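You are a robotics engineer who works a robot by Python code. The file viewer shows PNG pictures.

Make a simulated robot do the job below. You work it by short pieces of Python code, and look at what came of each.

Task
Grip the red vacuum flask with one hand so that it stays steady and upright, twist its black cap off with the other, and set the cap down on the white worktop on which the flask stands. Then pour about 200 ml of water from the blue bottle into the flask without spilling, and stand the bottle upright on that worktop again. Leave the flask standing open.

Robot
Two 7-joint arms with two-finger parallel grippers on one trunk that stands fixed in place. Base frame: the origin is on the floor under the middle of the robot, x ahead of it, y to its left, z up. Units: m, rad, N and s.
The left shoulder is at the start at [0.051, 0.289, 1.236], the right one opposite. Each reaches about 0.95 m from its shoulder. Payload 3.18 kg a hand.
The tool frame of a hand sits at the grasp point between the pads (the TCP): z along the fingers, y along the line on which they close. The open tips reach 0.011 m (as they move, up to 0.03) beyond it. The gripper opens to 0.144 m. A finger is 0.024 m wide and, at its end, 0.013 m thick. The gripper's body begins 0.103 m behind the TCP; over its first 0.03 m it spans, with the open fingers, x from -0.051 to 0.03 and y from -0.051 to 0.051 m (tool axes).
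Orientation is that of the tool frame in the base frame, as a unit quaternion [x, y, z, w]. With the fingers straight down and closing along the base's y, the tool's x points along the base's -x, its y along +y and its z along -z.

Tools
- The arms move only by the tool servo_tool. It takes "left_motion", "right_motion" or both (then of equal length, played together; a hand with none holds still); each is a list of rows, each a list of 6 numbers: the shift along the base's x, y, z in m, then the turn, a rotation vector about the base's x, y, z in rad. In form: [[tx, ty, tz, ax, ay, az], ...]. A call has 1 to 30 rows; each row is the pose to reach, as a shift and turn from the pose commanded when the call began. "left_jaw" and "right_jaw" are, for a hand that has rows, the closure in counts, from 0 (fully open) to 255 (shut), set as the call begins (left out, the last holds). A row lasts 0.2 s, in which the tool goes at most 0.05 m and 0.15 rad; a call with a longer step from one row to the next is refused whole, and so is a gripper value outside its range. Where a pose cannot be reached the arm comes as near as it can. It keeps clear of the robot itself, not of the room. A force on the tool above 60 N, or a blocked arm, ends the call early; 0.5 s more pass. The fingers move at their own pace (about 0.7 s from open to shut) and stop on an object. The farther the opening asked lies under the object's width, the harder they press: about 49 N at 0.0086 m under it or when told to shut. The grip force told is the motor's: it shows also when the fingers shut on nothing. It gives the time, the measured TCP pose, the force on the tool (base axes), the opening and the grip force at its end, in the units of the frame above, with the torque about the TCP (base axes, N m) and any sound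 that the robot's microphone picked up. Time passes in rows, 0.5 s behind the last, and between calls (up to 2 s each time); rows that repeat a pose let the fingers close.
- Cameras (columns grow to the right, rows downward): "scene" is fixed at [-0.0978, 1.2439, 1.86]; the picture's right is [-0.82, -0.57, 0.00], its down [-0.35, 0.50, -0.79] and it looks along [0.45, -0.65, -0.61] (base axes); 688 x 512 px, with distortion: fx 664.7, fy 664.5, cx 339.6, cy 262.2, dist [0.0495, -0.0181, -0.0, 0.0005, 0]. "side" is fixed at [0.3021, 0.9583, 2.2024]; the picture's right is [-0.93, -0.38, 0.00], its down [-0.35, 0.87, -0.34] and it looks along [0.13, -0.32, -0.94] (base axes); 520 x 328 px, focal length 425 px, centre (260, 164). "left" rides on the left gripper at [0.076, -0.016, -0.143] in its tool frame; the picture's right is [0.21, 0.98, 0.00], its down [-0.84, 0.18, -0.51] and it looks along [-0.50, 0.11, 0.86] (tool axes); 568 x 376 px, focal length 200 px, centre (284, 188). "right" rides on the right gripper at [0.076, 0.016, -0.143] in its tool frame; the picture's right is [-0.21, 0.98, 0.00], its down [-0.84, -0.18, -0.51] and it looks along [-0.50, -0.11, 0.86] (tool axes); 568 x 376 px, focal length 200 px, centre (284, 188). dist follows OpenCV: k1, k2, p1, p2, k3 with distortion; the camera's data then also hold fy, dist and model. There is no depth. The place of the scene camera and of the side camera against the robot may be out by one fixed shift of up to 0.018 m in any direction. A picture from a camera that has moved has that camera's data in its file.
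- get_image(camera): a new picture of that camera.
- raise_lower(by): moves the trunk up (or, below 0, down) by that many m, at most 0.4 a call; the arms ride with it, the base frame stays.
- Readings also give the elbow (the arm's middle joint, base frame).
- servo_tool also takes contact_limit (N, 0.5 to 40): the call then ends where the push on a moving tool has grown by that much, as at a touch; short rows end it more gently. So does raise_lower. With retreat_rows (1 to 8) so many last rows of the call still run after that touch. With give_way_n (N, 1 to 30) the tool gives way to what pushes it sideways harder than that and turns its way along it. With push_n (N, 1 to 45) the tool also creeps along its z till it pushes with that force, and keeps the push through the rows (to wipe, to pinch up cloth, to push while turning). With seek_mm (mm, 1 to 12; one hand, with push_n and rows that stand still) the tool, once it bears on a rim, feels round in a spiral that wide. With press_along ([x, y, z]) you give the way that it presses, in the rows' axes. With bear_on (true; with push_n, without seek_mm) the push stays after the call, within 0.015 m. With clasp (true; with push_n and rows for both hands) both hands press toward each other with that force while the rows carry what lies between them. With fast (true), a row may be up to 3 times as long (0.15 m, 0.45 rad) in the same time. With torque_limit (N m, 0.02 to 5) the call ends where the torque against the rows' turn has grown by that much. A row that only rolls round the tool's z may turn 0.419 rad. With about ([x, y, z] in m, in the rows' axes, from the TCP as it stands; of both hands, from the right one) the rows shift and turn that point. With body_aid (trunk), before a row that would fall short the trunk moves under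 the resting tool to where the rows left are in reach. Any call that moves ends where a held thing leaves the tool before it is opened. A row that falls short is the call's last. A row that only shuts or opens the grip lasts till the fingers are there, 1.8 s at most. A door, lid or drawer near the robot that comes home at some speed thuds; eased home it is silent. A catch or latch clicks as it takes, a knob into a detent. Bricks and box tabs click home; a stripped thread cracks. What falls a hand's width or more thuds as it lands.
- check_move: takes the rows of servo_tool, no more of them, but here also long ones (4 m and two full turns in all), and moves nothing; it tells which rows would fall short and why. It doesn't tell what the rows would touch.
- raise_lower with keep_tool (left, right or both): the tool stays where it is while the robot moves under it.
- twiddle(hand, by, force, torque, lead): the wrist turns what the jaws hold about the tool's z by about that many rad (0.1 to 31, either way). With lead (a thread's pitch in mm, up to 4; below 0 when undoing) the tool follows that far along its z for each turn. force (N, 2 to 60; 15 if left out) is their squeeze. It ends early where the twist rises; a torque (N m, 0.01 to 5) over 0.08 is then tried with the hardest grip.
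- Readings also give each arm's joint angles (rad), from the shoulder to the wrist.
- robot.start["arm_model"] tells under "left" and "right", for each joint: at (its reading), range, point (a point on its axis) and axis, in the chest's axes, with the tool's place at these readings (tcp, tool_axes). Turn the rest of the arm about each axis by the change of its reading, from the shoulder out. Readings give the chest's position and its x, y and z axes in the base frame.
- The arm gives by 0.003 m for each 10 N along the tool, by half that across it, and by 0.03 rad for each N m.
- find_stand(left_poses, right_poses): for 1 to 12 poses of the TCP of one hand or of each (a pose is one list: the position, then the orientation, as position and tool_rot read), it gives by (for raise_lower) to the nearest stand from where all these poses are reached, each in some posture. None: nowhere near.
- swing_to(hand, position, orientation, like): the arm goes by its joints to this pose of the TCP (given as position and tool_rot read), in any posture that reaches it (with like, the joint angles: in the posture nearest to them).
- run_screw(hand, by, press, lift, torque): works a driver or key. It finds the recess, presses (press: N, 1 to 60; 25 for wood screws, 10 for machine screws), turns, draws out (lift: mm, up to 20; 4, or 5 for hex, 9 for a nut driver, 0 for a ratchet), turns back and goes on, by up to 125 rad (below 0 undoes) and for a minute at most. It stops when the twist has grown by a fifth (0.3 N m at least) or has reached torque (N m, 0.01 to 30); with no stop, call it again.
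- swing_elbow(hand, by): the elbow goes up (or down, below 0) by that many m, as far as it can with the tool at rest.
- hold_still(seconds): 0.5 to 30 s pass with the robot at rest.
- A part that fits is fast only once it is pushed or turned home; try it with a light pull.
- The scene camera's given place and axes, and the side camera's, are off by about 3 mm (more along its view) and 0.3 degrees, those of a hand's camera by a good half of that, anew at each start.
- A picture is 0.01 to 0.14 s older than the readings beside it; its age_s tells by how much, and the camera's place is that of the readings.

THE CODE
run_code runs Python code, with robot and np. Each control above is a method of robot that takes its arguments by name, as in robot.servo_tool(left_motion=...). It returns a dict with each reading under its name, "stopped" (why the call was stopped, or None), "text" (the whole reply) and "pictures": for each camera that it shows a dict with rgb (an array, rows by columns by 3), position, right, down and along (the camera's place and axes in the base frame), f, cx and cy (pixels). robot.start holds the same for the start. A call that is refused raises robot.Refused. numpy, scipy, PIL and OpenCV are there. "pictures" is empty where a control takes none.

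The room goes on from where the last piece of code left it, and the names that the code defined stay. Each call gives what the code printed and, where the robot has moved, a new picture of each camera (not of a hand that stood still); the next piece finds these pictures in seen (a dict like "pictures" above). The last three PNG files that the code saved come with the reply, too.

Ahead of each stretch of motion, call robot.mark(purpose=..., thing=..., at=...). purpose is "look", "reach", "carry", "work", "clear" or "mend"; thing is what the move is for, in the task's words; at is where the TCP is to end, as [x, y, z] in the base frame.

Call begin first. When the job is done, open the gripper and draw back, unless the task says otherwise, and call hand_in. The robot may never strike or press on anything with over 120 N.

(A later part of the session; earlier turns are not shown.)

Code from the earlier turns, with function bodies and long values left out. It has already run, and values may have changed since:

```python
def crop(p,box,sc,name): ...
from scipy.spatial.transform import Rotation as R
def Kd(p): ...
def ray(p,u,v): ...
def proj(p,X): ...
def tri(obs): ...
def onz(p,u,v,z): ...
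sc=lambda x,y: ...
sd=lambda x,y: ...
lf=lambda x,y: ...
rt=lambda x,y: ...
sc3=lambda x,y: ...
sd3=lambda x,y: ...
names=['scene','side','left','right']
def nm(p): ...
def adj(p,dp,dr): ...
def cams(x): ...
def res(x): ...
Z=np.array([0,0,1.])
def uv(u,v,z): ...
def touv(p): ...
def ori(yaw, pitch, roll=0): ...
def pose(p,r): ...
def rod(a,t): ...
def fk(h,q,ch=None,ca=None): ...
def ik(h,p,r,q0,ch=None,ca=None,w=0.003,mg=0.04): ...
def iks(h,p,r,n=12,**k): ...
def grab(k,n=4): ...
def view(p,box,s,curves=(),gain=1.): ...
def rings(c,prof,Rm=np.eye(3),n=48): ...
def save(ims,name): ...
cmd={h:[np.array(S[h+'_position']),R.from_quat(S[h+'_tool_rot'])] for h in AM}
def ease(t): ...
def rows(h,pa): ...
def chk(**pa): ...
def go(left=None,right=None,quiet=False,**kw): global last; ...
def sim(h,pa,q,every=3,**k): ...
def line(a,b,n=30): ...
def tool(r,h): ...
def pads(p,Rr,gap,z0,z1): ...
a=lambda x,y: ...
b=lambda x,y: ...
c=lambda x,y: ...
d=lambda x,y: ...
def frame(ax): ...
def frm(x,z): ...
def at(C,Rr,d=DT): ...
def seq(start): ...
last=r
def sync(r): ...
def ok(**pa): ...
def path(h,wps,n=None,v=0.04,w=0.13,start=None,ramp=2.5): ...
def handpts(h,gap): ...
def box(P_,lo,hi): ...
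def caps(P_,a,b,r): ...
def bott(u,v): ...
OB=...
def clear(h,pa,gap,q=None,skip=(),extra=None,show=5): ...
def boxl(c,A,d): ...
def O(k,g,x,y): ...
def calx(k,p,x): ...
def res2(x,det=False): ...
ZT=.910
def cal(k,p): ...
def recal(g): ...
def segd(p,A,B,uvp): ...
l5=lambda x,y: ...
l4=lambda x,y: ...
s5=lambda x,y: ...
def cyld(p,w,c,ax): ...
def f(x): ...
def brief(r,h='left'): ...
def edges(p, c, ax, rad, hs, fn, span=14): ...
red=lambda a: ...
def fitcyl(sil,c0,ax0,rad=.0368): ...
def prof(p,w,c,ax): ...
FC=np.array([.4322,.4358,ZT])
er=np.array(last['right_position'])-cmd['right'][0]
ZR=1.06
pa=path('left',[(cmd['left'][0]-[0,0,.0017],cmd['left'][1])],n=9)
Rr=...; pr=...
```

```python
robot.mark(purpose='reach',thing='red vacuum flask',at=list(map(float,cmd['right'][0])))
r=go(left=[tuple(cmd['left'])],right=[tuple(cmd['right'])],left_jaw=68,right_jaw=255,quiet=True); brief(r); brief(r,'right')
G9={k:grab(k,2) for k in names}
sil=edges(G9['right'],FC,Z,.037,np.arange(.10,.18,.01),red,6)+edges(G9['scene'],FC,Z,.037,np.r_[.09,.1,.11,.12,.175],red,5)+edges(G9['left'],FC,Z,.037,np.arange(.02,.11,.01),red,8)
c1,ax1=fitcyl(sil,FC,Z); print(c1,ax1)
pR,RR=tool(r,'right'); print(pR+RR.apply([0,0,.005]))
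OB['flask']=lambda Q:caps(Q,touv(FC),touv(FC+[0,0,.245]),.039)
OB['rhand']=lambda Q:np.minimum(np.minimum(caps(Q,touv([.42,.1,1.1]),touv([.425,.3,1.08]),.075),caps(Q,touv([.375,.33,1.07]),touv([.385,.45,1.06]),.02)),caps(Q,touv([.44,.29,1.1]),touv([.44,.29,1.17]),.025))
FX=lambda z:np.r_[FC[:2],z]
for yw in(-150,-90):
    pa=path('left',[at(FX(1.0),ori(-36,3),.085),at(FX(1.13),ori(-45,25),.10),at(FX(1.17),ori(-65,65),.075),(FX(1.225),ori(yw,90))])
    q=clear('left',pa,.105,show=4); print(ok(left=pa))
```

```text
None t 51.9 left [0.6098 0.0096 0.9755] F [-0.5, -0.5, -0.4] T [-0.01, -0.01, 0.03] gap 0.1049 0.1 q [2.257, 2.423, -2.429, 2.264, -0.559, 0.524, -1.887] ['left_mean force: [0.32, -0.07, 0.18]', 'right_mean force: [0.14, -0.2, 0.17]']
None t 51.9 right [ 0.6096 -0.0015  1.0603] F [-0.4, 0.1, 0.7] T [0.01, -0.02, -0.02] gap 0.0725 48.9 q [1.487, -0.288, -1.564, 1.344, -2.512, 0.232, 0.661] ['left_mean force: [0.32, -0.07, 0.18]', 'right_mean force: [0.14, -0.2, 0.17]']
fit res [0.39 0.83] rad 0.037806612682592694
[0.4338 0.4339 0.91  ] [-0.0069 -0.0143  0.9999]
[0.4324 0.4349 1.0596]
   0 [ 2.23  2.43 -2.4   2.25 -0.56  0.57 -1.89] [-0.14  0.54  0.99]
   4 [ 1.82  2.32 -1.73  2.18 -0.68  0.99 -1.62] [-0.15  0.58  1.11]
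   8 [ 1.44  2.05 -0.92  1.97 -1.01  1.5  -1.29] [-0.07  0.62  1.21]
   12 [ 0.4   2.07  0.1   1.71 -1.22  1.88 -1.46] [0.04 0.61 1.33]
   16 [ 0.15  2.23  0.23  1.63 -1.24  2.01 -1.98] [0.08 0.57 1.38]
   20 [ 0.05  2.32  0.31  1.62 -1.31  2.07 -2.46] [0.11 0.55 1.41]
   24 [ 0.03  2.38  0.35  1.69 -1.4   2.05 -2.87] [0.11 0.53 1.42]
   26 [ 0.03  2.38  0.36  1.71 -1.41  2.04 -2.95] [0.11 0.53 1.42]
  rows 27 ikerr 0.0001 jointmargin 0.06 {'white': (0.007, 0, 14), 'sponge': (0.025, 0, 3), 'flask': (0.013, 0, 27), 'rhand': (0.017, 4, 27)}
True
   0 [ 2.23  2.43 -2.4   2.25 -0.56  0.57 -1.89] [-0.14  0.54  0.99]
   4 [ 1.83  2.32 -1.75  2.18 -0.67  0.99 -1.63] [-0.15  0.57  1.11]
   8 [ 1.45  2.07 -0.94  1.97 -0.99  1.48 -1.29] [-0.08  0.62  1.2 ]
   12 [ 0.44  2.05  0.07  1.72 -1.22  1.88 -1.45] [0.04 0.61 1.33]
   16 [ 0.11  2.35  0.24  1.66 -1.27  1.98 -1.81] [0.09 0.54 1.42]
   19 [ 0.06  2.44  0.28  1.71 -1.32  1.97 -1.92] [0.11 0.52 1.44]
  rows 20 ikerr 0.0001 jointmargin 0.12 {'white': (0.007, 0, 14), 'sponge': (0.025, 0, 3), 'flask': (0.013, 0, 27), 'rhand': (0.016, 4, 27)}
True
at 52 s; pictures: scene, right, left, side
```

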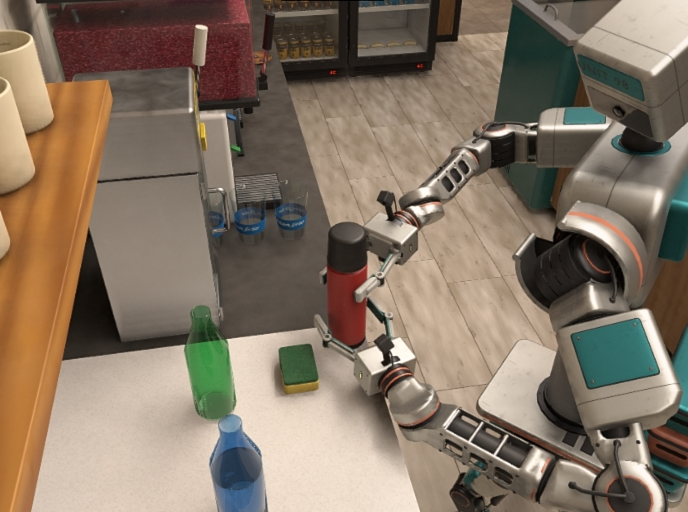

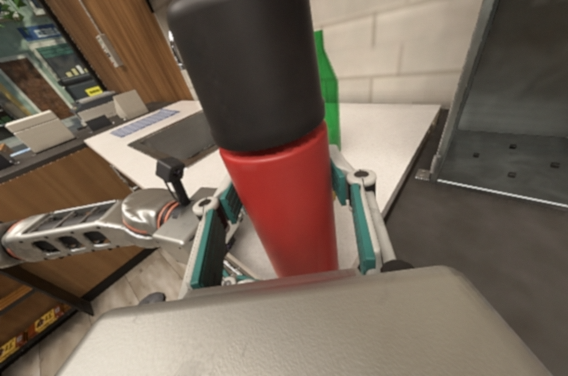

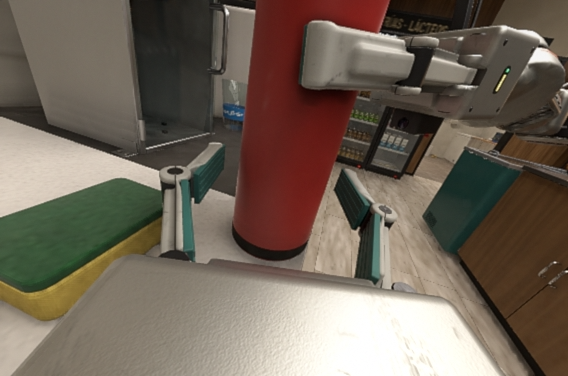

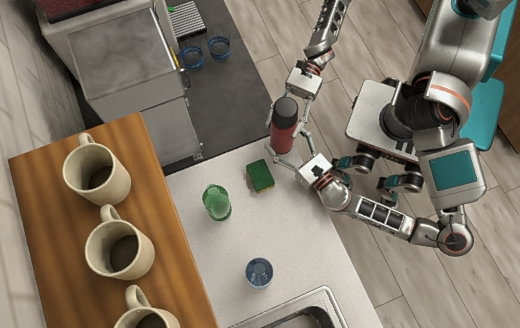

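```python
Rk=ori(-140,90)
pa=path('left',[at(FX(.995),ori(-36,2),.095),at(FX(1.13),ori(-50,25),.11),at(FX(1.17),ori(-68,65),.08),(FX(1.222),Rk)])
q=clear('left',pa,.105,show=0)
robot.mark(purpose='reach',thing='black cap',at=list(map(float,FX(1.14))))
if ok(left=pa):
    r=go(left=pa)
G10={k:grab(k,2) for k in names}
cv=rings(FC,[(.036,0),(.0368,.19),(.0368,.2),(.0335,.257)])
save([view(G10['left'],(190,130,370,290),5,cv,1.6),view(G10['scene'],(300,200,390,370),5,cv,1.3)],'a.png')
save([view(G10['right'],(150,0,400,290),3,cv,1.5)],'b.png')
```

```text
rows 26 ikerr 0.0001 jointmargin 0.04 {'white': (0.006, 0, 14), 'sponge': (0.024, 0, 3), 'flask': (0.014, 0, 27), 'rhand': (0.024, 4, 27)}
left err [-0.0002 -0.0014 -0.0012] [-0.0039  0.005   0.0023]
t: 57.7
left_position: [0.432, 0.4344, 1.2208]
left_tool_rot: [-0.343, 0.939, -0.001, -0.003]
left_wrist_force: [0.4, 0.9, -0.2]
left_wrist_torque: [0.03, 0.01, -0.02]
left_finger_gap: 0.1049
left_grip_force: 0.0
left_joint angles: [0.012, 2.346, 0.403, 1.712, -1.457, 2.073, -2.761]
left_elbow: [0.1187, 0.5384, 1.4135]
right_position: [0.4321, 0.43, 1.0603]
right_tool_rot: [0.552, 0.512, 0.48, -0.45]
right_wrist_force: [0.2, -0.2, -0.2]
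right_wrist_torque: [0.04, 0.0, -0.01]
right_finger_gap: 0.0725
right_grip_force: 48.4
right_joint angles: [1.485, -0.288, -1.564, 1.344, -2.513, 0.23, 0.661]
right_elbow: [0.4044, -0.1579, 1.0922]
left joints allow a turn about the tool's z of: [0.175, -5.76]
trunk travel left (down, up): [-0.236, 0.134]
chest position: [0.0491, -0.0004, 1.1571]
chest axes: [[0.9959, 0.0, -0.0907], [0.0, 1.0, 0.0], [0.0907, 0.0, 0.9959]]
at 58 s; pictures: scene, left, side, a.png, b.png
```

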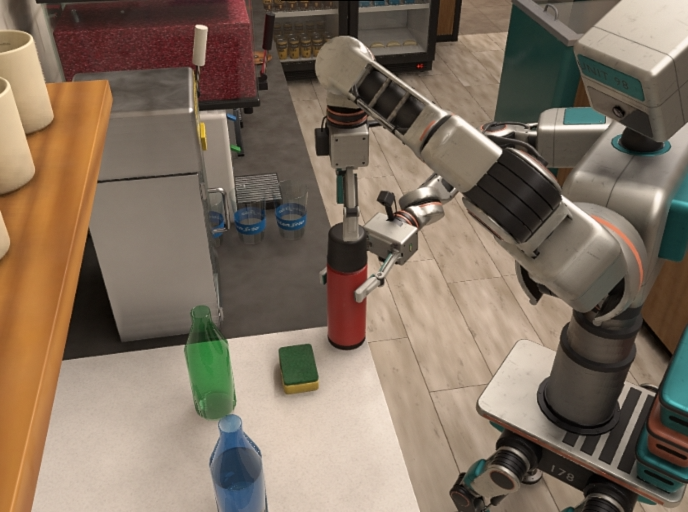

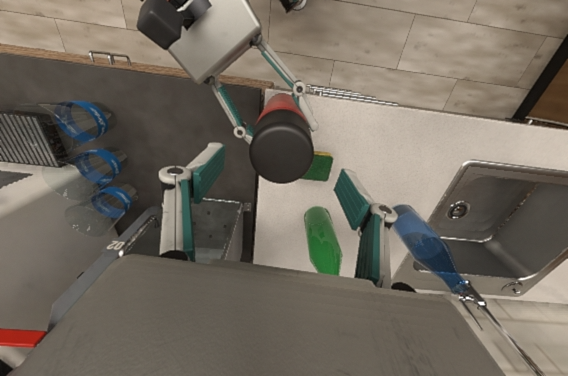

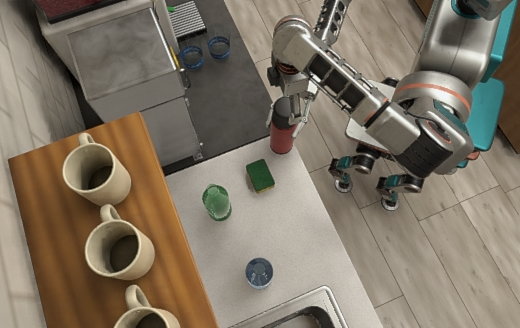

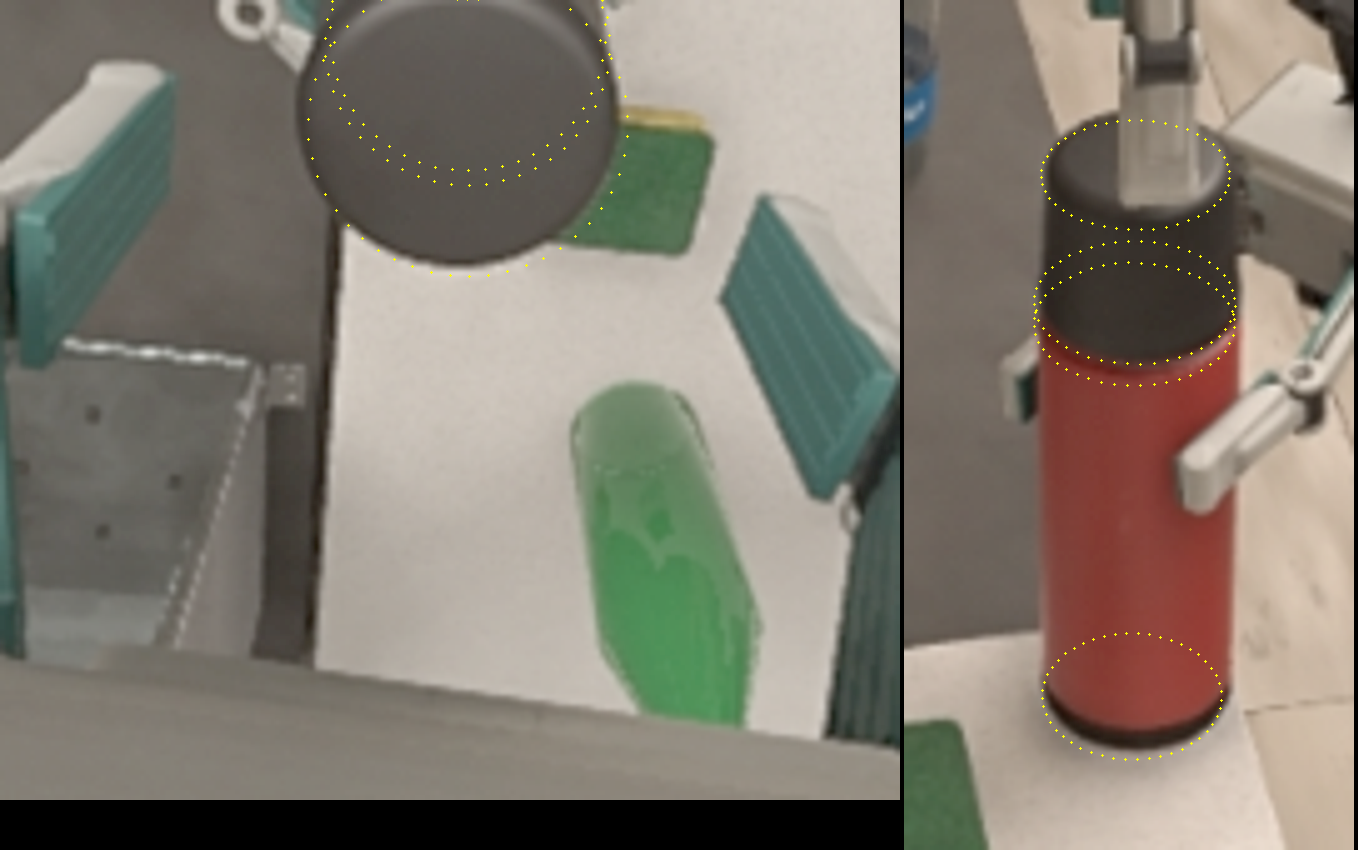

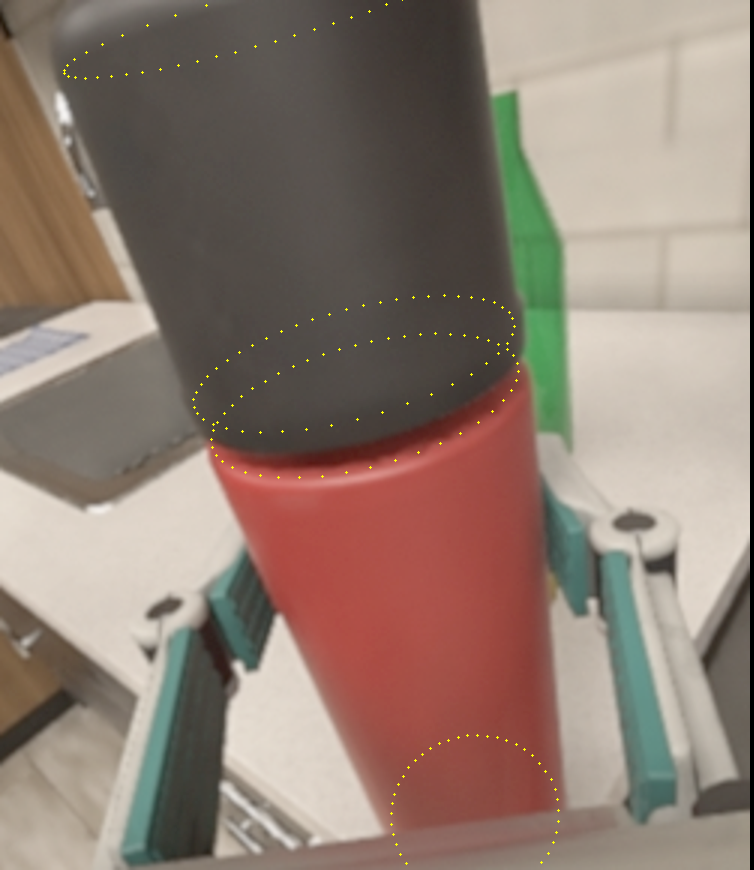

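```python
FC=np.array([.4323,.4323,ZT])
pl,Rl=tool(last,'left'); el=pl-cmd['left'][0]
Rk2=(Rl*cmd['left'][1].inv()).inv()*Rk   # take out the small lean that the readings show
pa=path('left',[(FX(1.19)-el,Rk2),(FX(1.139)-el,Rk2)],n=6)
r=go(left=pa,quiet=True); brief(r); print(r['left_position'],r['left_tool_rot'])
r=go(left=[tuple(cmd['left'])],left_jaw=255,quiet=True); brief(r); brief(r,'right'); print(r['left_position'],r['left_tool_rot'])
G11={k:grab(k,2) for k in names}
pl,Rl=tool(r,'left'); cv=rings(np.r_[pl[:2],ZT],[(.0368,.19),(.0368,.2),(.0335,.257)])
save([view(G11['left'],(180,90,390,270),4,cv,1.6),view(G11['right'],(110,0,400,240),3,cv,1.6)],'a.png')
```

```text
None t 59.3 left [0.6123 0.0008 1.1391] F [-0.9, 1.0, 1.5] T [0.04, 0.0, 0.02] gap 0.1049 0.2 q [-0.037, 2.211, 0.393, 1.904, -1.506, 1.89, -2.548] []
[0.4324, 0.4335, 1.1391] [-0.343, 0.939, 0.001, 0.0]
None t 60.4 left [0.6123 0.0006 1.1393] F [1.1, -0.2, 0.5] T [0.02, 0.02, -0.01] gap 0.0733 48.5 q [-0.035, 2.211, 0.393, 1.904, -1.506, 1.888, -2.555] ['left_mean force: [0.43, -0.49, 0.32]', 'right_mean force: [-0.53, 0.34, 0.15]']
None t 60.4 right [ 0.6095 -0.0012  1.0603] F [-1.8, -0.3, 1.2] T [0.06, 0.03, 0.04] gap 0.0725 48.6 q [1.484, -0.288, -1.564, 1.344, -2.512, 0.229, 0.661] ['left_mean force: [0.43, -0.49, 0.32]', 'right_mean force: [-0.53, 0.34, 0.15]']
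[0.4325, 0.4334, 1.1393] [-0.339, 0.941, 0.0, 0.0]
at 60 s; pictures: scene, left, side, a.png
```

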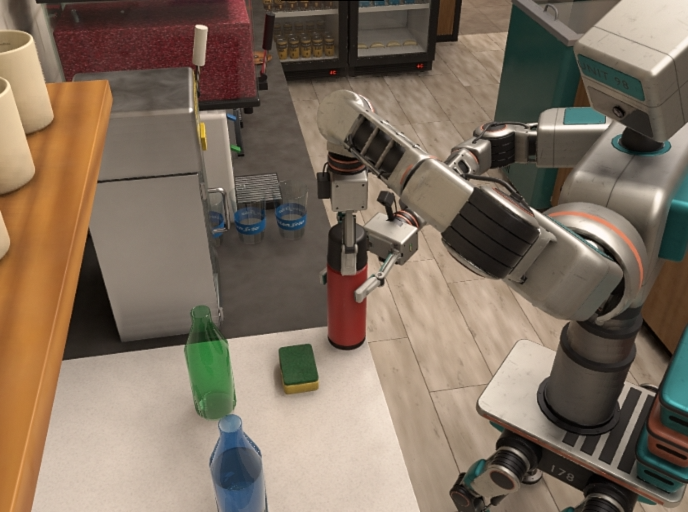

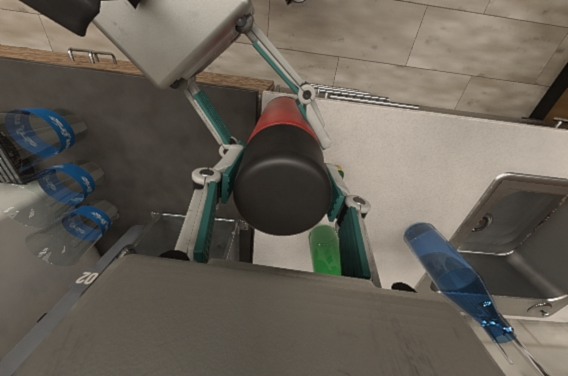

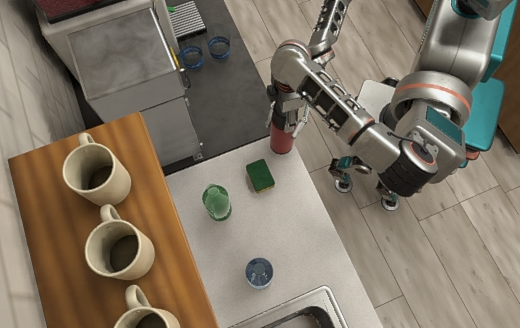

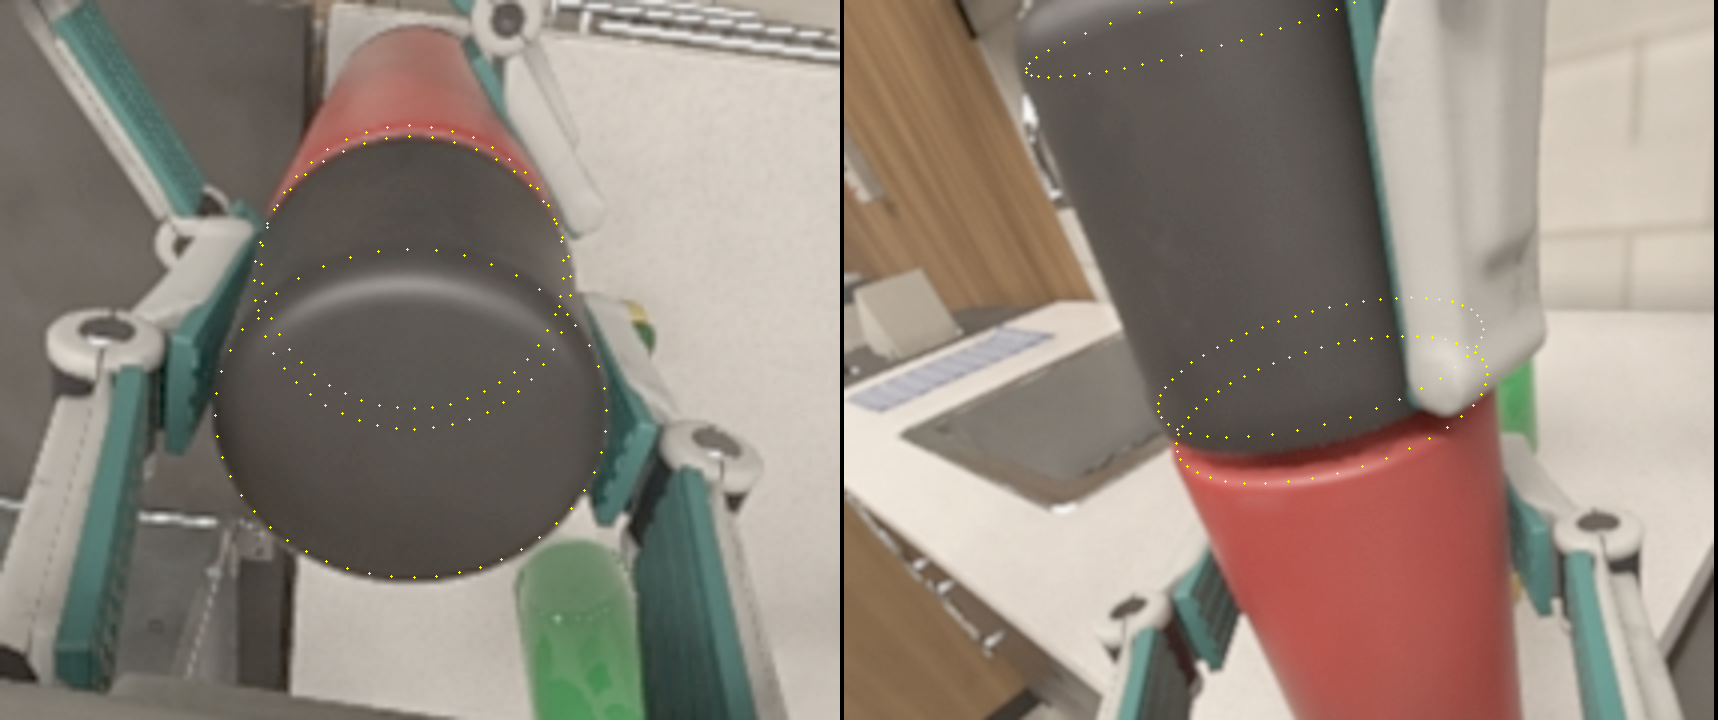

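```python
def twist(angs,pitch=.003,**kw):
    global last
    rw=[[0,0,float(pitch*a/2/np.pi),0,0,float(a)] for a in angs]
    r=robot.servo_tool(left_motion=rw,**kw); last=r
    cmd['left']=list(tool(r,'left')) if r['stopped'] else [cmd['left'][0]+rw[-1][:3],R.from_rotvec(rw[-1][3:])*cmd['left'][1]]
    brief(r); brief(r,'right'); return r
robot.mark(purpose='work',thing='black cap',at=list(map(float,FX(1.142))))
r=twist([.04,.12,.25,.45,.7,.95,1.2,1.4,1.5]); print(r['text'])
G12={k:grab(k,2) for k in names}
save([view(G11['right'],(110,0,400,290),3,(),1.4),view(G12['right'],(110,0,400,290),3,(),1.4)],'a.png')
save([view(G11['scene'],(300,200,390,370),5,(),1.3),view(G12['scene'],(300,200,390,370),5,(),1.3),view(G12['left'],(180,90,390,270),4,(),1.6)],'b.png')
```

```text
None t 62.7 left [0.6118 0.0014 1.1401] F [-2.6, 2.0, 0.4] T [0.02, 0.0, -0.06] gap 0.0733 49.2 q [-0.021, 2.232, 0.37, 1.902, -1.48, 1.874, -1.059] []
None t 62.7 right [ 0.6097 -0.0018  1.0614] F [2.4, -2.0, 0.5] T [0.13, 0.1, 0.04] gap 0.0725 48.7 q [1.485, -0.286, -1.564, 1.344, -2.508, 0.227, 0.661] []
t: 62.7
left_position: [0.4316, 0.4336, 1.1401]
left_tool_rot: [0.89, -0.455, -0.002, 0.0]
left_wrist_force: [-2.6, 2.0, 0.4]
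left_wrist_torque: [0.02, 0.0, -0.06]
left_finger_gap: 0.0733
left_grip_force: 49.2
left_joint angles: [-0.021, 2.232, 0.37, 1.902, -1.48, 1.874, -1.059]
left_elbow: [0.124, 0.5702, 1.3795]
right_position: [0.4324, 0.4298, 1.0614]
right_tool_rot: [0.552, 0.511, 0.48, -0.451]
right_wrist_force: [2.4, -2.0, 0.5]
right_wrist_torque: [0.13, 0.1, 0.04]
right_finger_gap: 0.0725
right_grip_force: 48.7
right_joint angles: [1.485, -0.286, -1.564, 1.344, -2.508, 0.227, 0.661]
right_elbow: [0.4034, -0.1562, 1.0932]
left joints allow a turn about the tool's z of: [1.92, -4.189]
trunk travel left (down, up): [-0.236, 0.134]
chest position: [0.0492, -0.0004, 1.1568]
chest axes: [[0.9958, 0.0, -0.0911], [0.0, 1.0, 0.0], [0.0911, 0.0, 0.9958]]
at 63 s; pictures: scene, left, side, a.png, b.png
```

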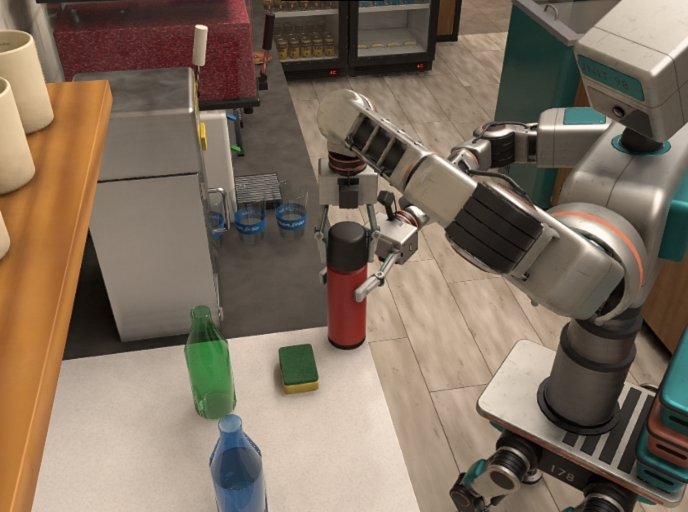

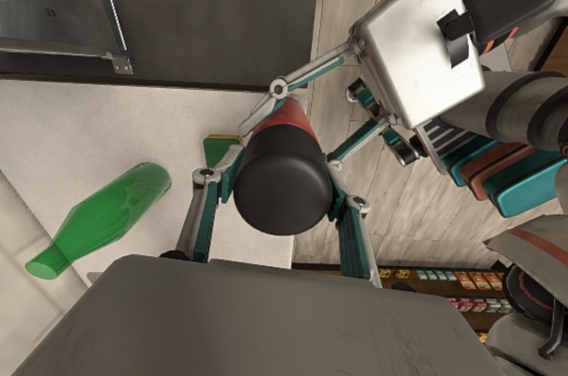

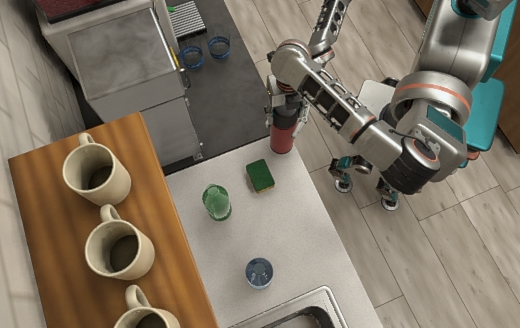

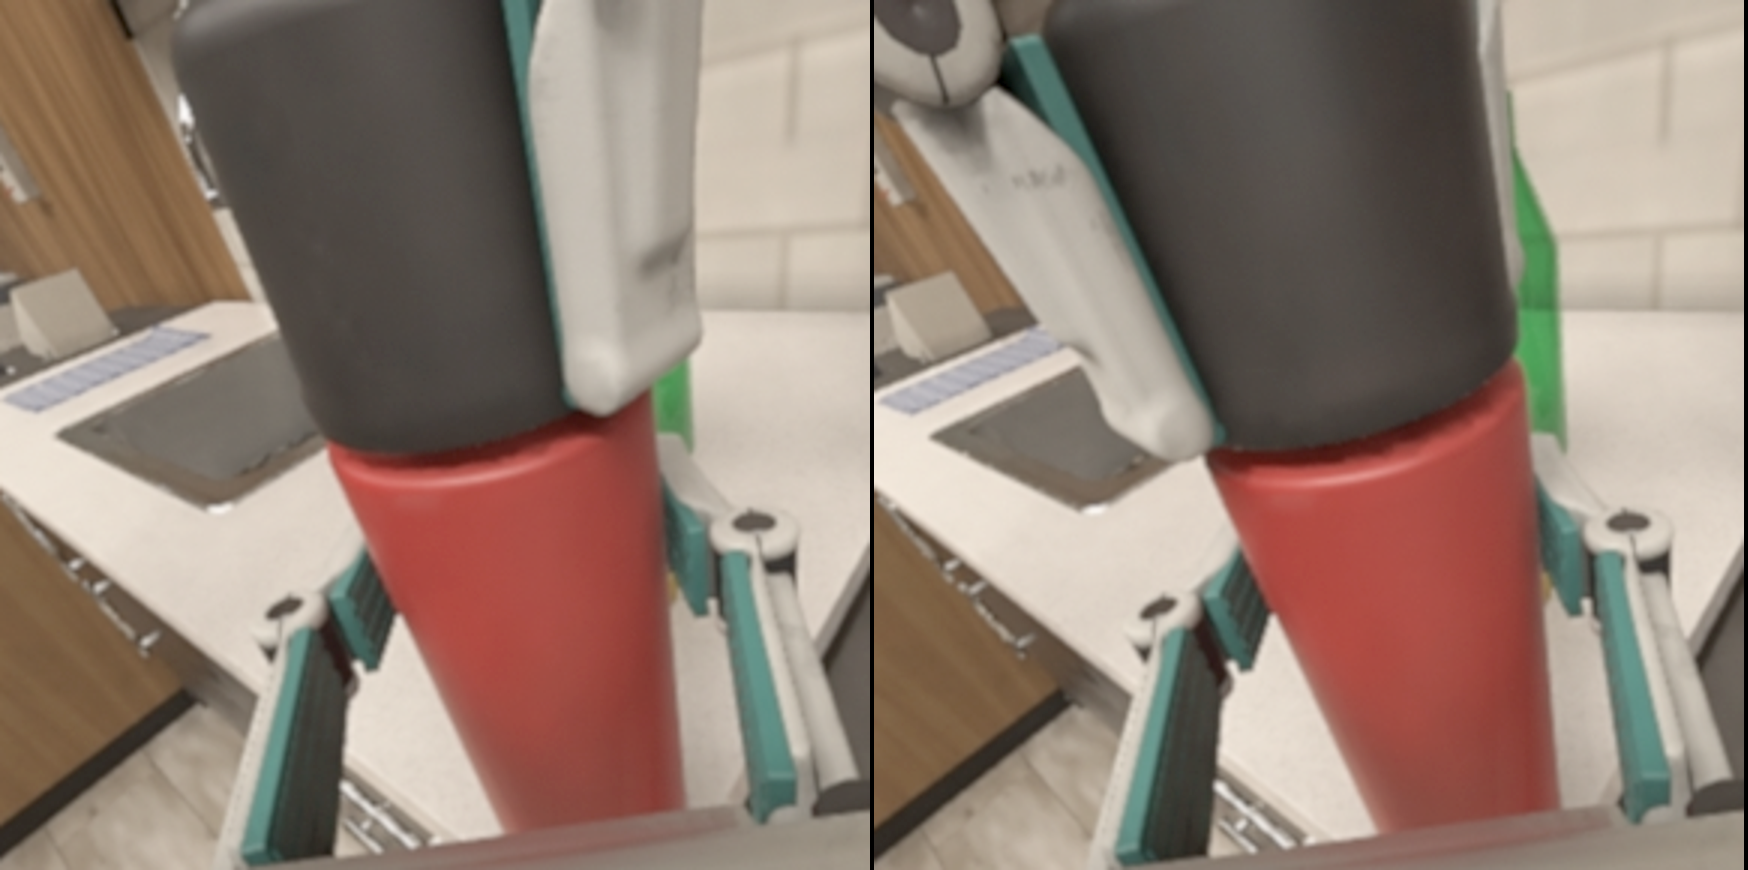

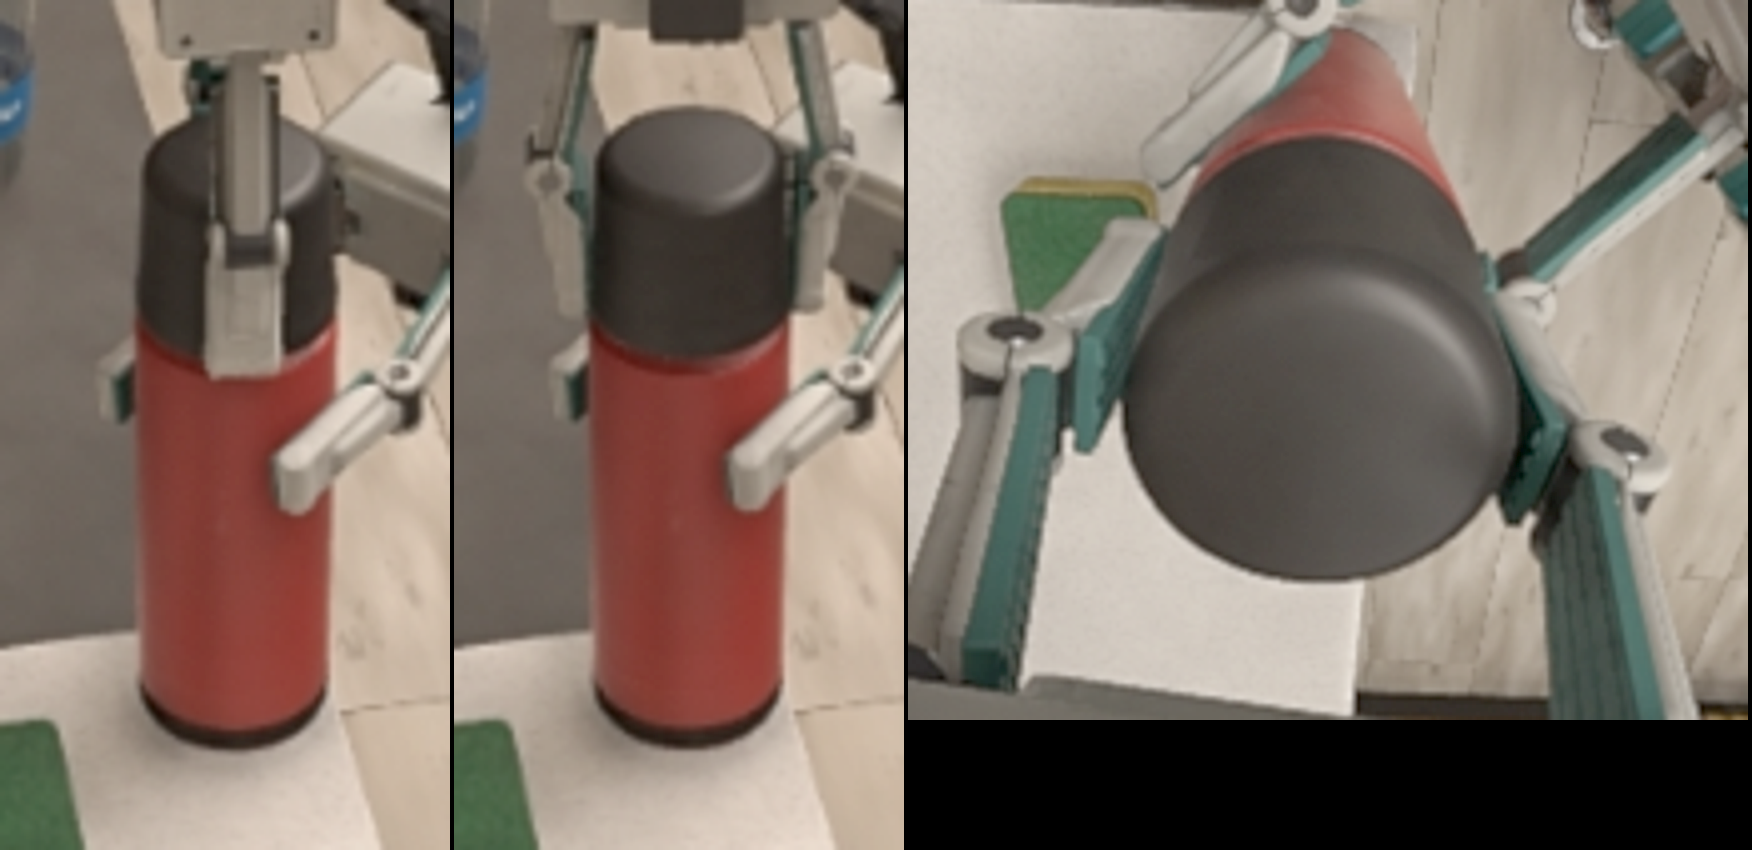

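```python
angs=np.cumsum([.12,.26]+[.36]*9+[.24,.12]); print(angs[-1])
r=twist(angs,pitch=.0035)
G13={k:grab(k,2) for k in ('right',)}
if not r['stopped']:
    r=go(left=path('left',[(cmd['left'][0]+[0,0,.003],cmd['left'][1])],n=2),quiet=True); brief(r); brief(r,'right')
G14={k:grab(k,2) for k in names}
save([view(G13['right'],(110,0,400,290),3,(),1.4),view(G14['right'],(110,0,400,290),3,(),1.4)],'a.png')
```

```text
3.9799999999999995
None t 65.8 left [0.6111 0.0003 1.1425] F [0.6, -0.5, 0.2] T [0.0, -0.01, -0.06] gap 0.0733 48.8 q [0.045, 2.381, 0.201, 1.901, -1.286, 1.707, 2.885] []
None t 65.8 right [0.6086 0.0001 1.061 ] F [-0.4, 1.4, -0.6] T [0.08, 0.04, 0.07] gap 0.0725 48.4 q [1.489, -0.288, -1.569, 1.342, -2.503, 0.218, 0.661] []
None t 66.3 left [0.6114 0.0003 1.1425] F [0.8, -1.3, -4.5] T [-0.04, -0.06, -0.04] gap 0.0733 48.4 q [0.045, 2.381, 0.201, 1.899, -1.285, 1.707, 2.885] []
None t 66.3 right [ 0.6088 -0.      1.0611] F [-0.4, 0.9, 0.0] T [0.0, 0.01, 0.06] gap 0.0725 48.5 q [1.491, -0.288, -1.571, 1.342, -2.501, 0.22, 0.661] []
at 66 s; pictures: scene, left, side, a.png
```

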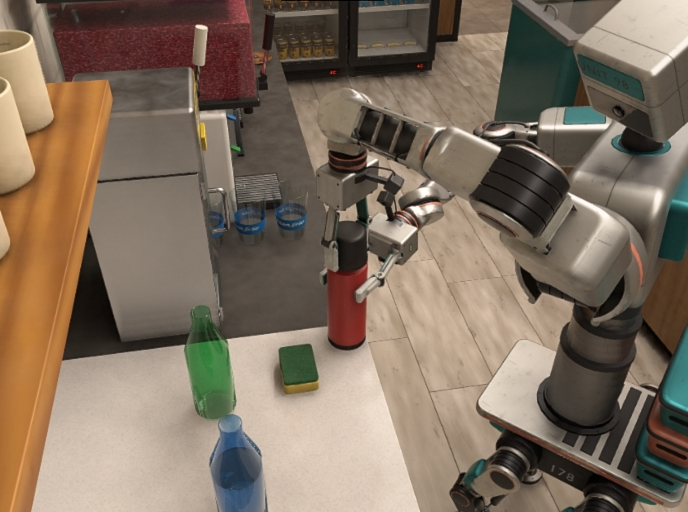

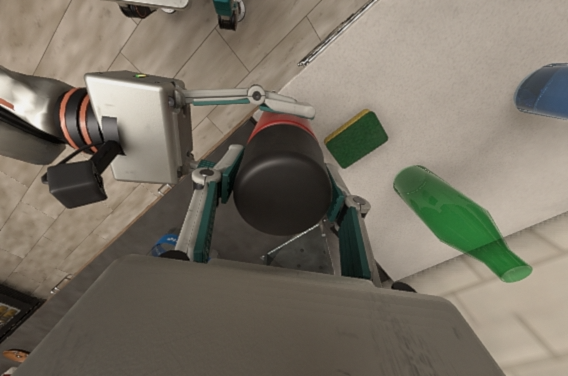

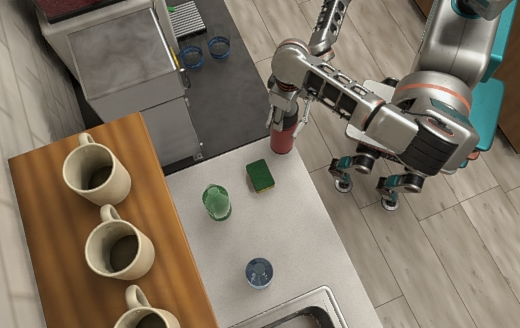

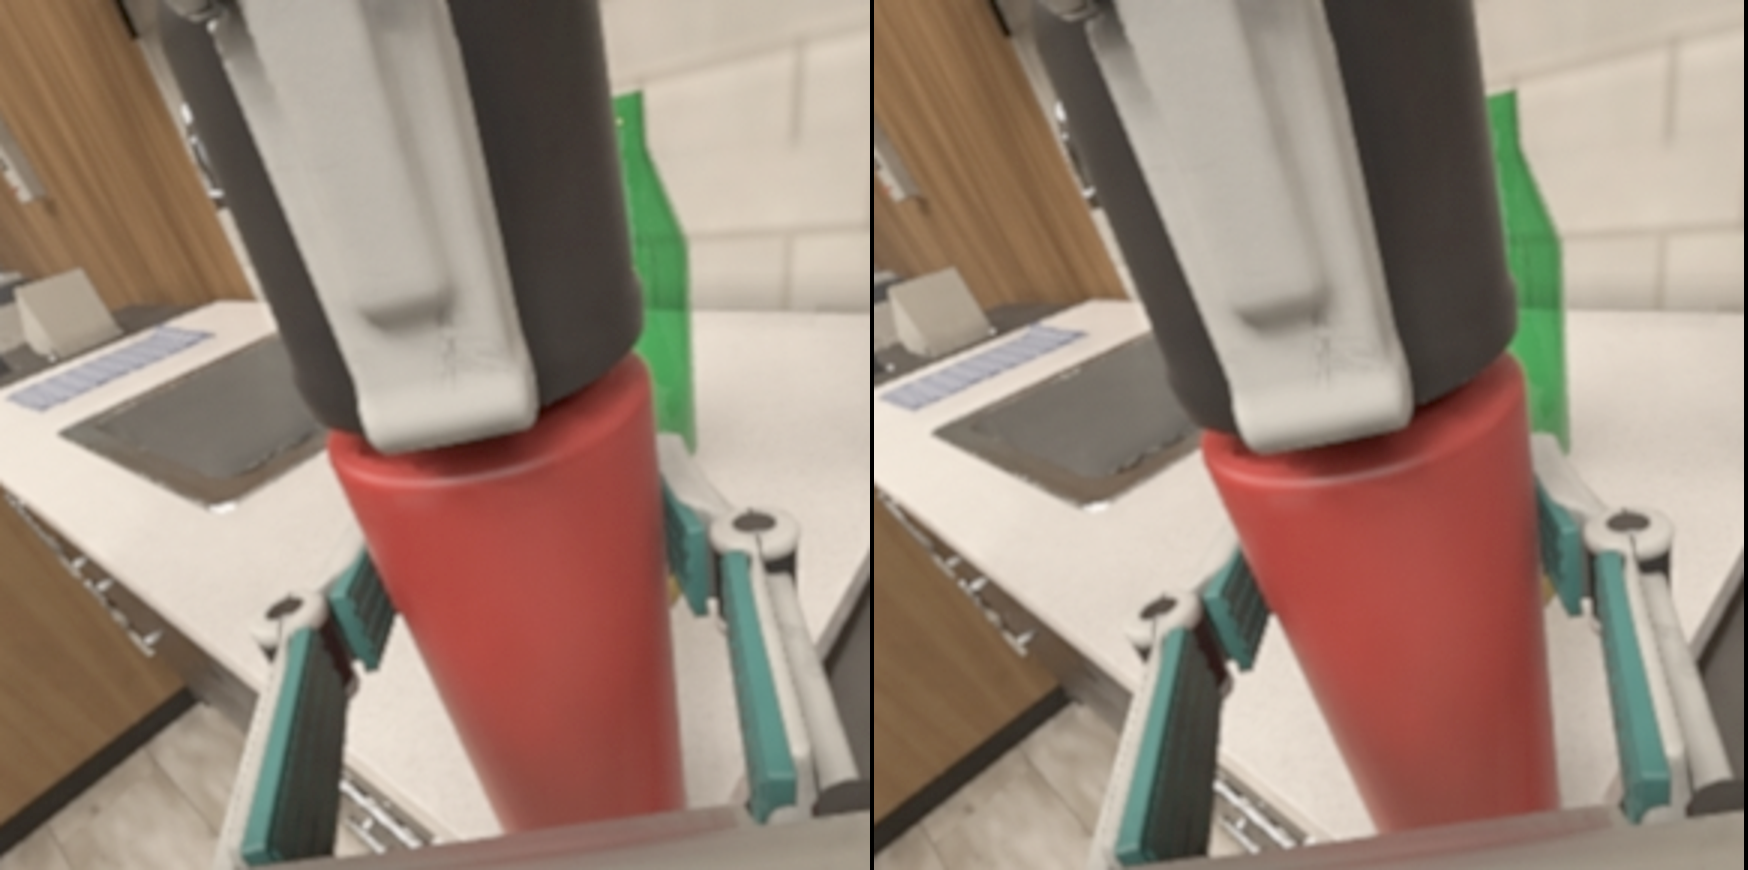

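```python
angs=-np.cumsum([0,.1,.28]+[.4]*11+[.3,.14]); print(angs[-1])
rw=[[0,0,-.003,0,0,float(a)] for a in angs]
robot.mark(purpose='work',thing='black cap',at=list(map(float,FX(1.145))))
r=robot.servo_tool(left_motion=[rw[0]]+rw,left_jaw=98); last=r; brief(r)
assert not r['stopped']
cmd['left']=[cmd['left'][0]+rw[-1][:3],R.from_rotvec(rw[-1][3:])*cmd['left'][1]]
r=go(left=[tuple(cmd['left'])],left_jaw=255,quiet=True); brief(r)
r=twist(np.cumsum([.12,.26]+[.36]*6+[.24,.12]),pitch=.009)
G15={k:grab(k,2) for k in ('right',)}
save([view(G15['right'],(110,0,400,290),3,(),1.4)],'a.png')
```

```text
-5.22
None t 70.2 left [0.6125 0.0006 1.142 ] F [0.0, 0.0, -0.1] T [0.03, -0.02, -0.02] gap 0.0892 0.0 q [-0.037, 2.213, 0.4, 1.902, -1.51, 1.894, -2.293] []
None t 71.2 left [0.6121 0.0009 1.1422] F [0.3, 1.3, -0.4] T [0.04, 0.02, 0.04] gap 0.0724 48.3 q [-0.037, 2.213, 0.398, 1.902, -1.508, 1.897, -2.295] ['left_mean force: [-0.68, 0.36, 0.31]', 'right_mean force: [0.69, -0.58, -0.02]']
None t 73.8 left [0.613  0.0015 1.1457] F [-3.5, -2.3, -0.7] T [-0.02, 0.06, -0.01] gap 0.0724 48.6 q [0.002, 2.267, 0.328, 1.892, -1.429, 1.845, 0.59] []
None t 73.8 right [ 0.6098 -0.0007  1.0619] F [3.3, 1.2, 0.8] T [-0.04, 0.07, 0.01] gap 0.0725 48.1 q [1.492, -0.29, -1.569, 1.34, -2.501, 0.223, 0.661] []
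at 74 s; pictures: scene, left, side, a.png
```

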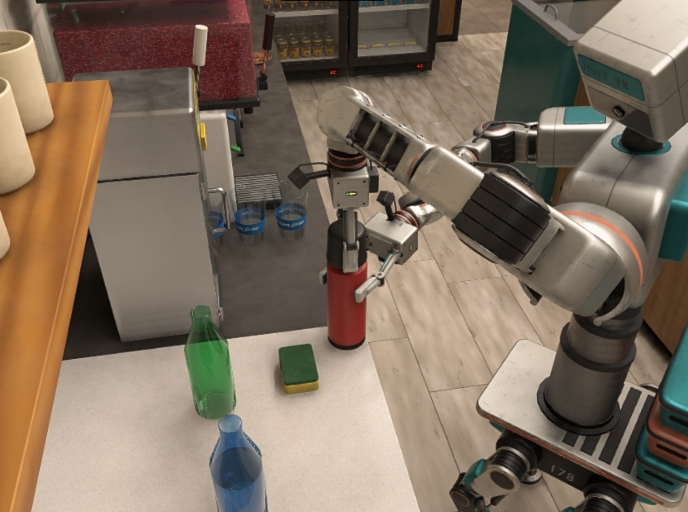

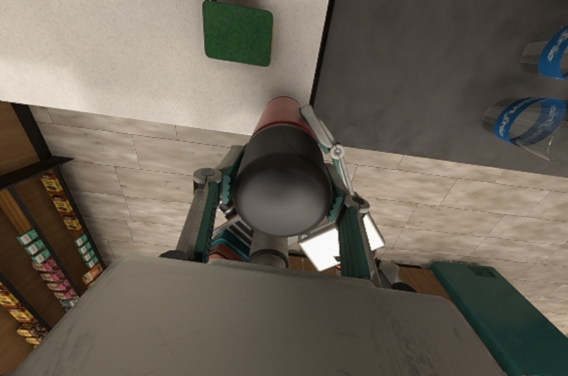

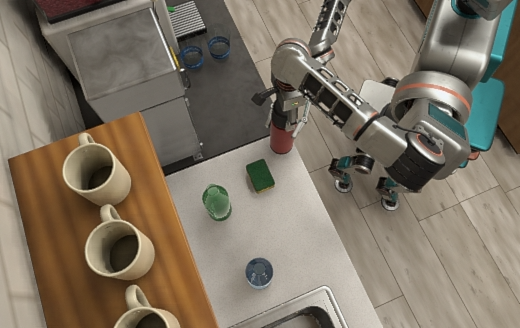

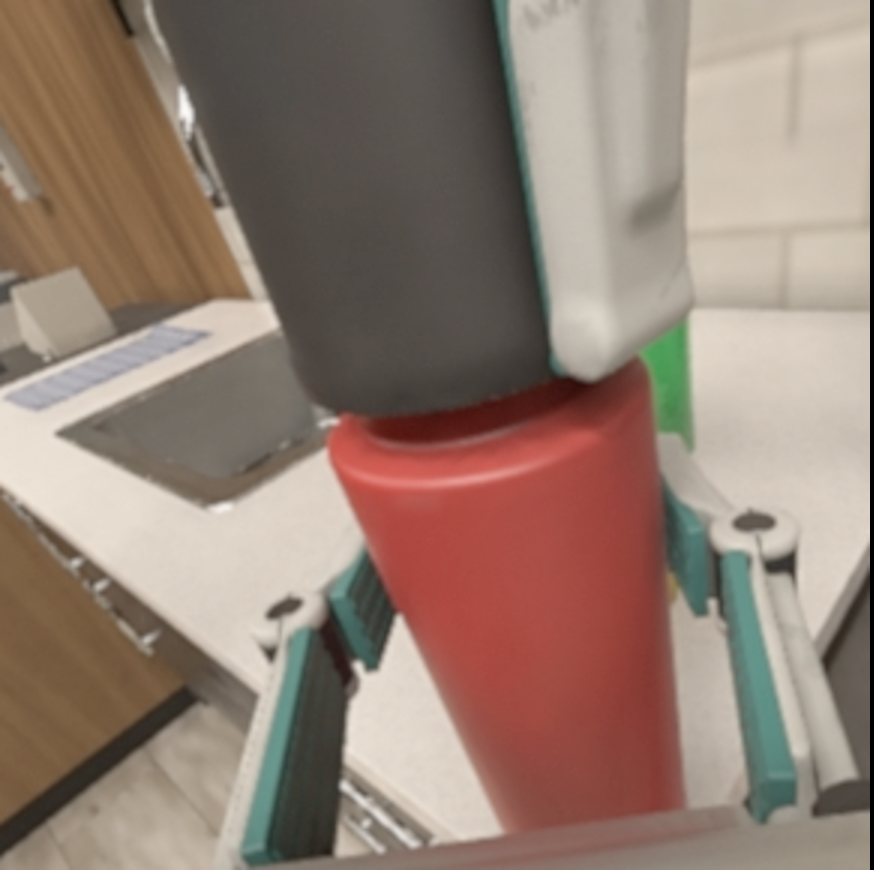

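```python
robot.mark(purpose='carry',thing='black cap',at=list(map(float,FX(1.225))))
p0,R0=cmd['left']; sh=np.array([-.0013,-.0008,0])
r=go(left=[(p0+sh+[0,0,z],R0) for z in(.003,.008,.013)],contact_limit=6,quiet=True); brief(r); brief(r,'right')
if not r['stopped'] and r['left_wrist_force'][2]>-4:
    r=go(left=path('left',[(p0+sh+[0,0,.08],R0)],n=5),quiet=True); brief(r); brief(r,'right')
G16={k:grab(k,2) for k in names}
save([view(G16['right'],(110,0,400,290),3,(),1.4),view(G16['scene'],(300,170,390,370),5,(),1.3)],'a.png')
```

```text
None t 74.8 left [0.612  0.0013 1.1607] F [0.3, -0.6, -1.5] T [0.0, -0.05, 0.01] gap 0.0724 49.2 q [0.017, 2.285, 0.332, 1.869, -1.422, 1.873, 0.56] []
None t 74.8 right [ 0.6094 -0.0001  1.0618] F [1.7, 0.4, 0.2] T [-0.05, 0.06, -0.01] gap 0.0725 48.3 q [1.491, -0.288, -1.569, 1.342, -2.503, 0.223, 0.661] []
None t 76.2 left [0.6122 0.0011 1.2277] F [-0.3, 0.5, -1.3] T [-0.02, -0.04, -0.01] gap 0.0724 48.5 q [0.026, 2.353, 0.401, 1.709, -1.452, 2.077, 0.394] []
None t 76.2 right [ 0.6093 -0.0005  1.0618] F [-0.1, 0.3, -0.3] T [-0.02, 0.09, -0.02] gap 0.0725 49.0 q [1.491, -0.288, -1.567, 1.344, -2.505, 0.225, 0.661] []
at 76 s; pictures: scene, left, side, a.png
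```

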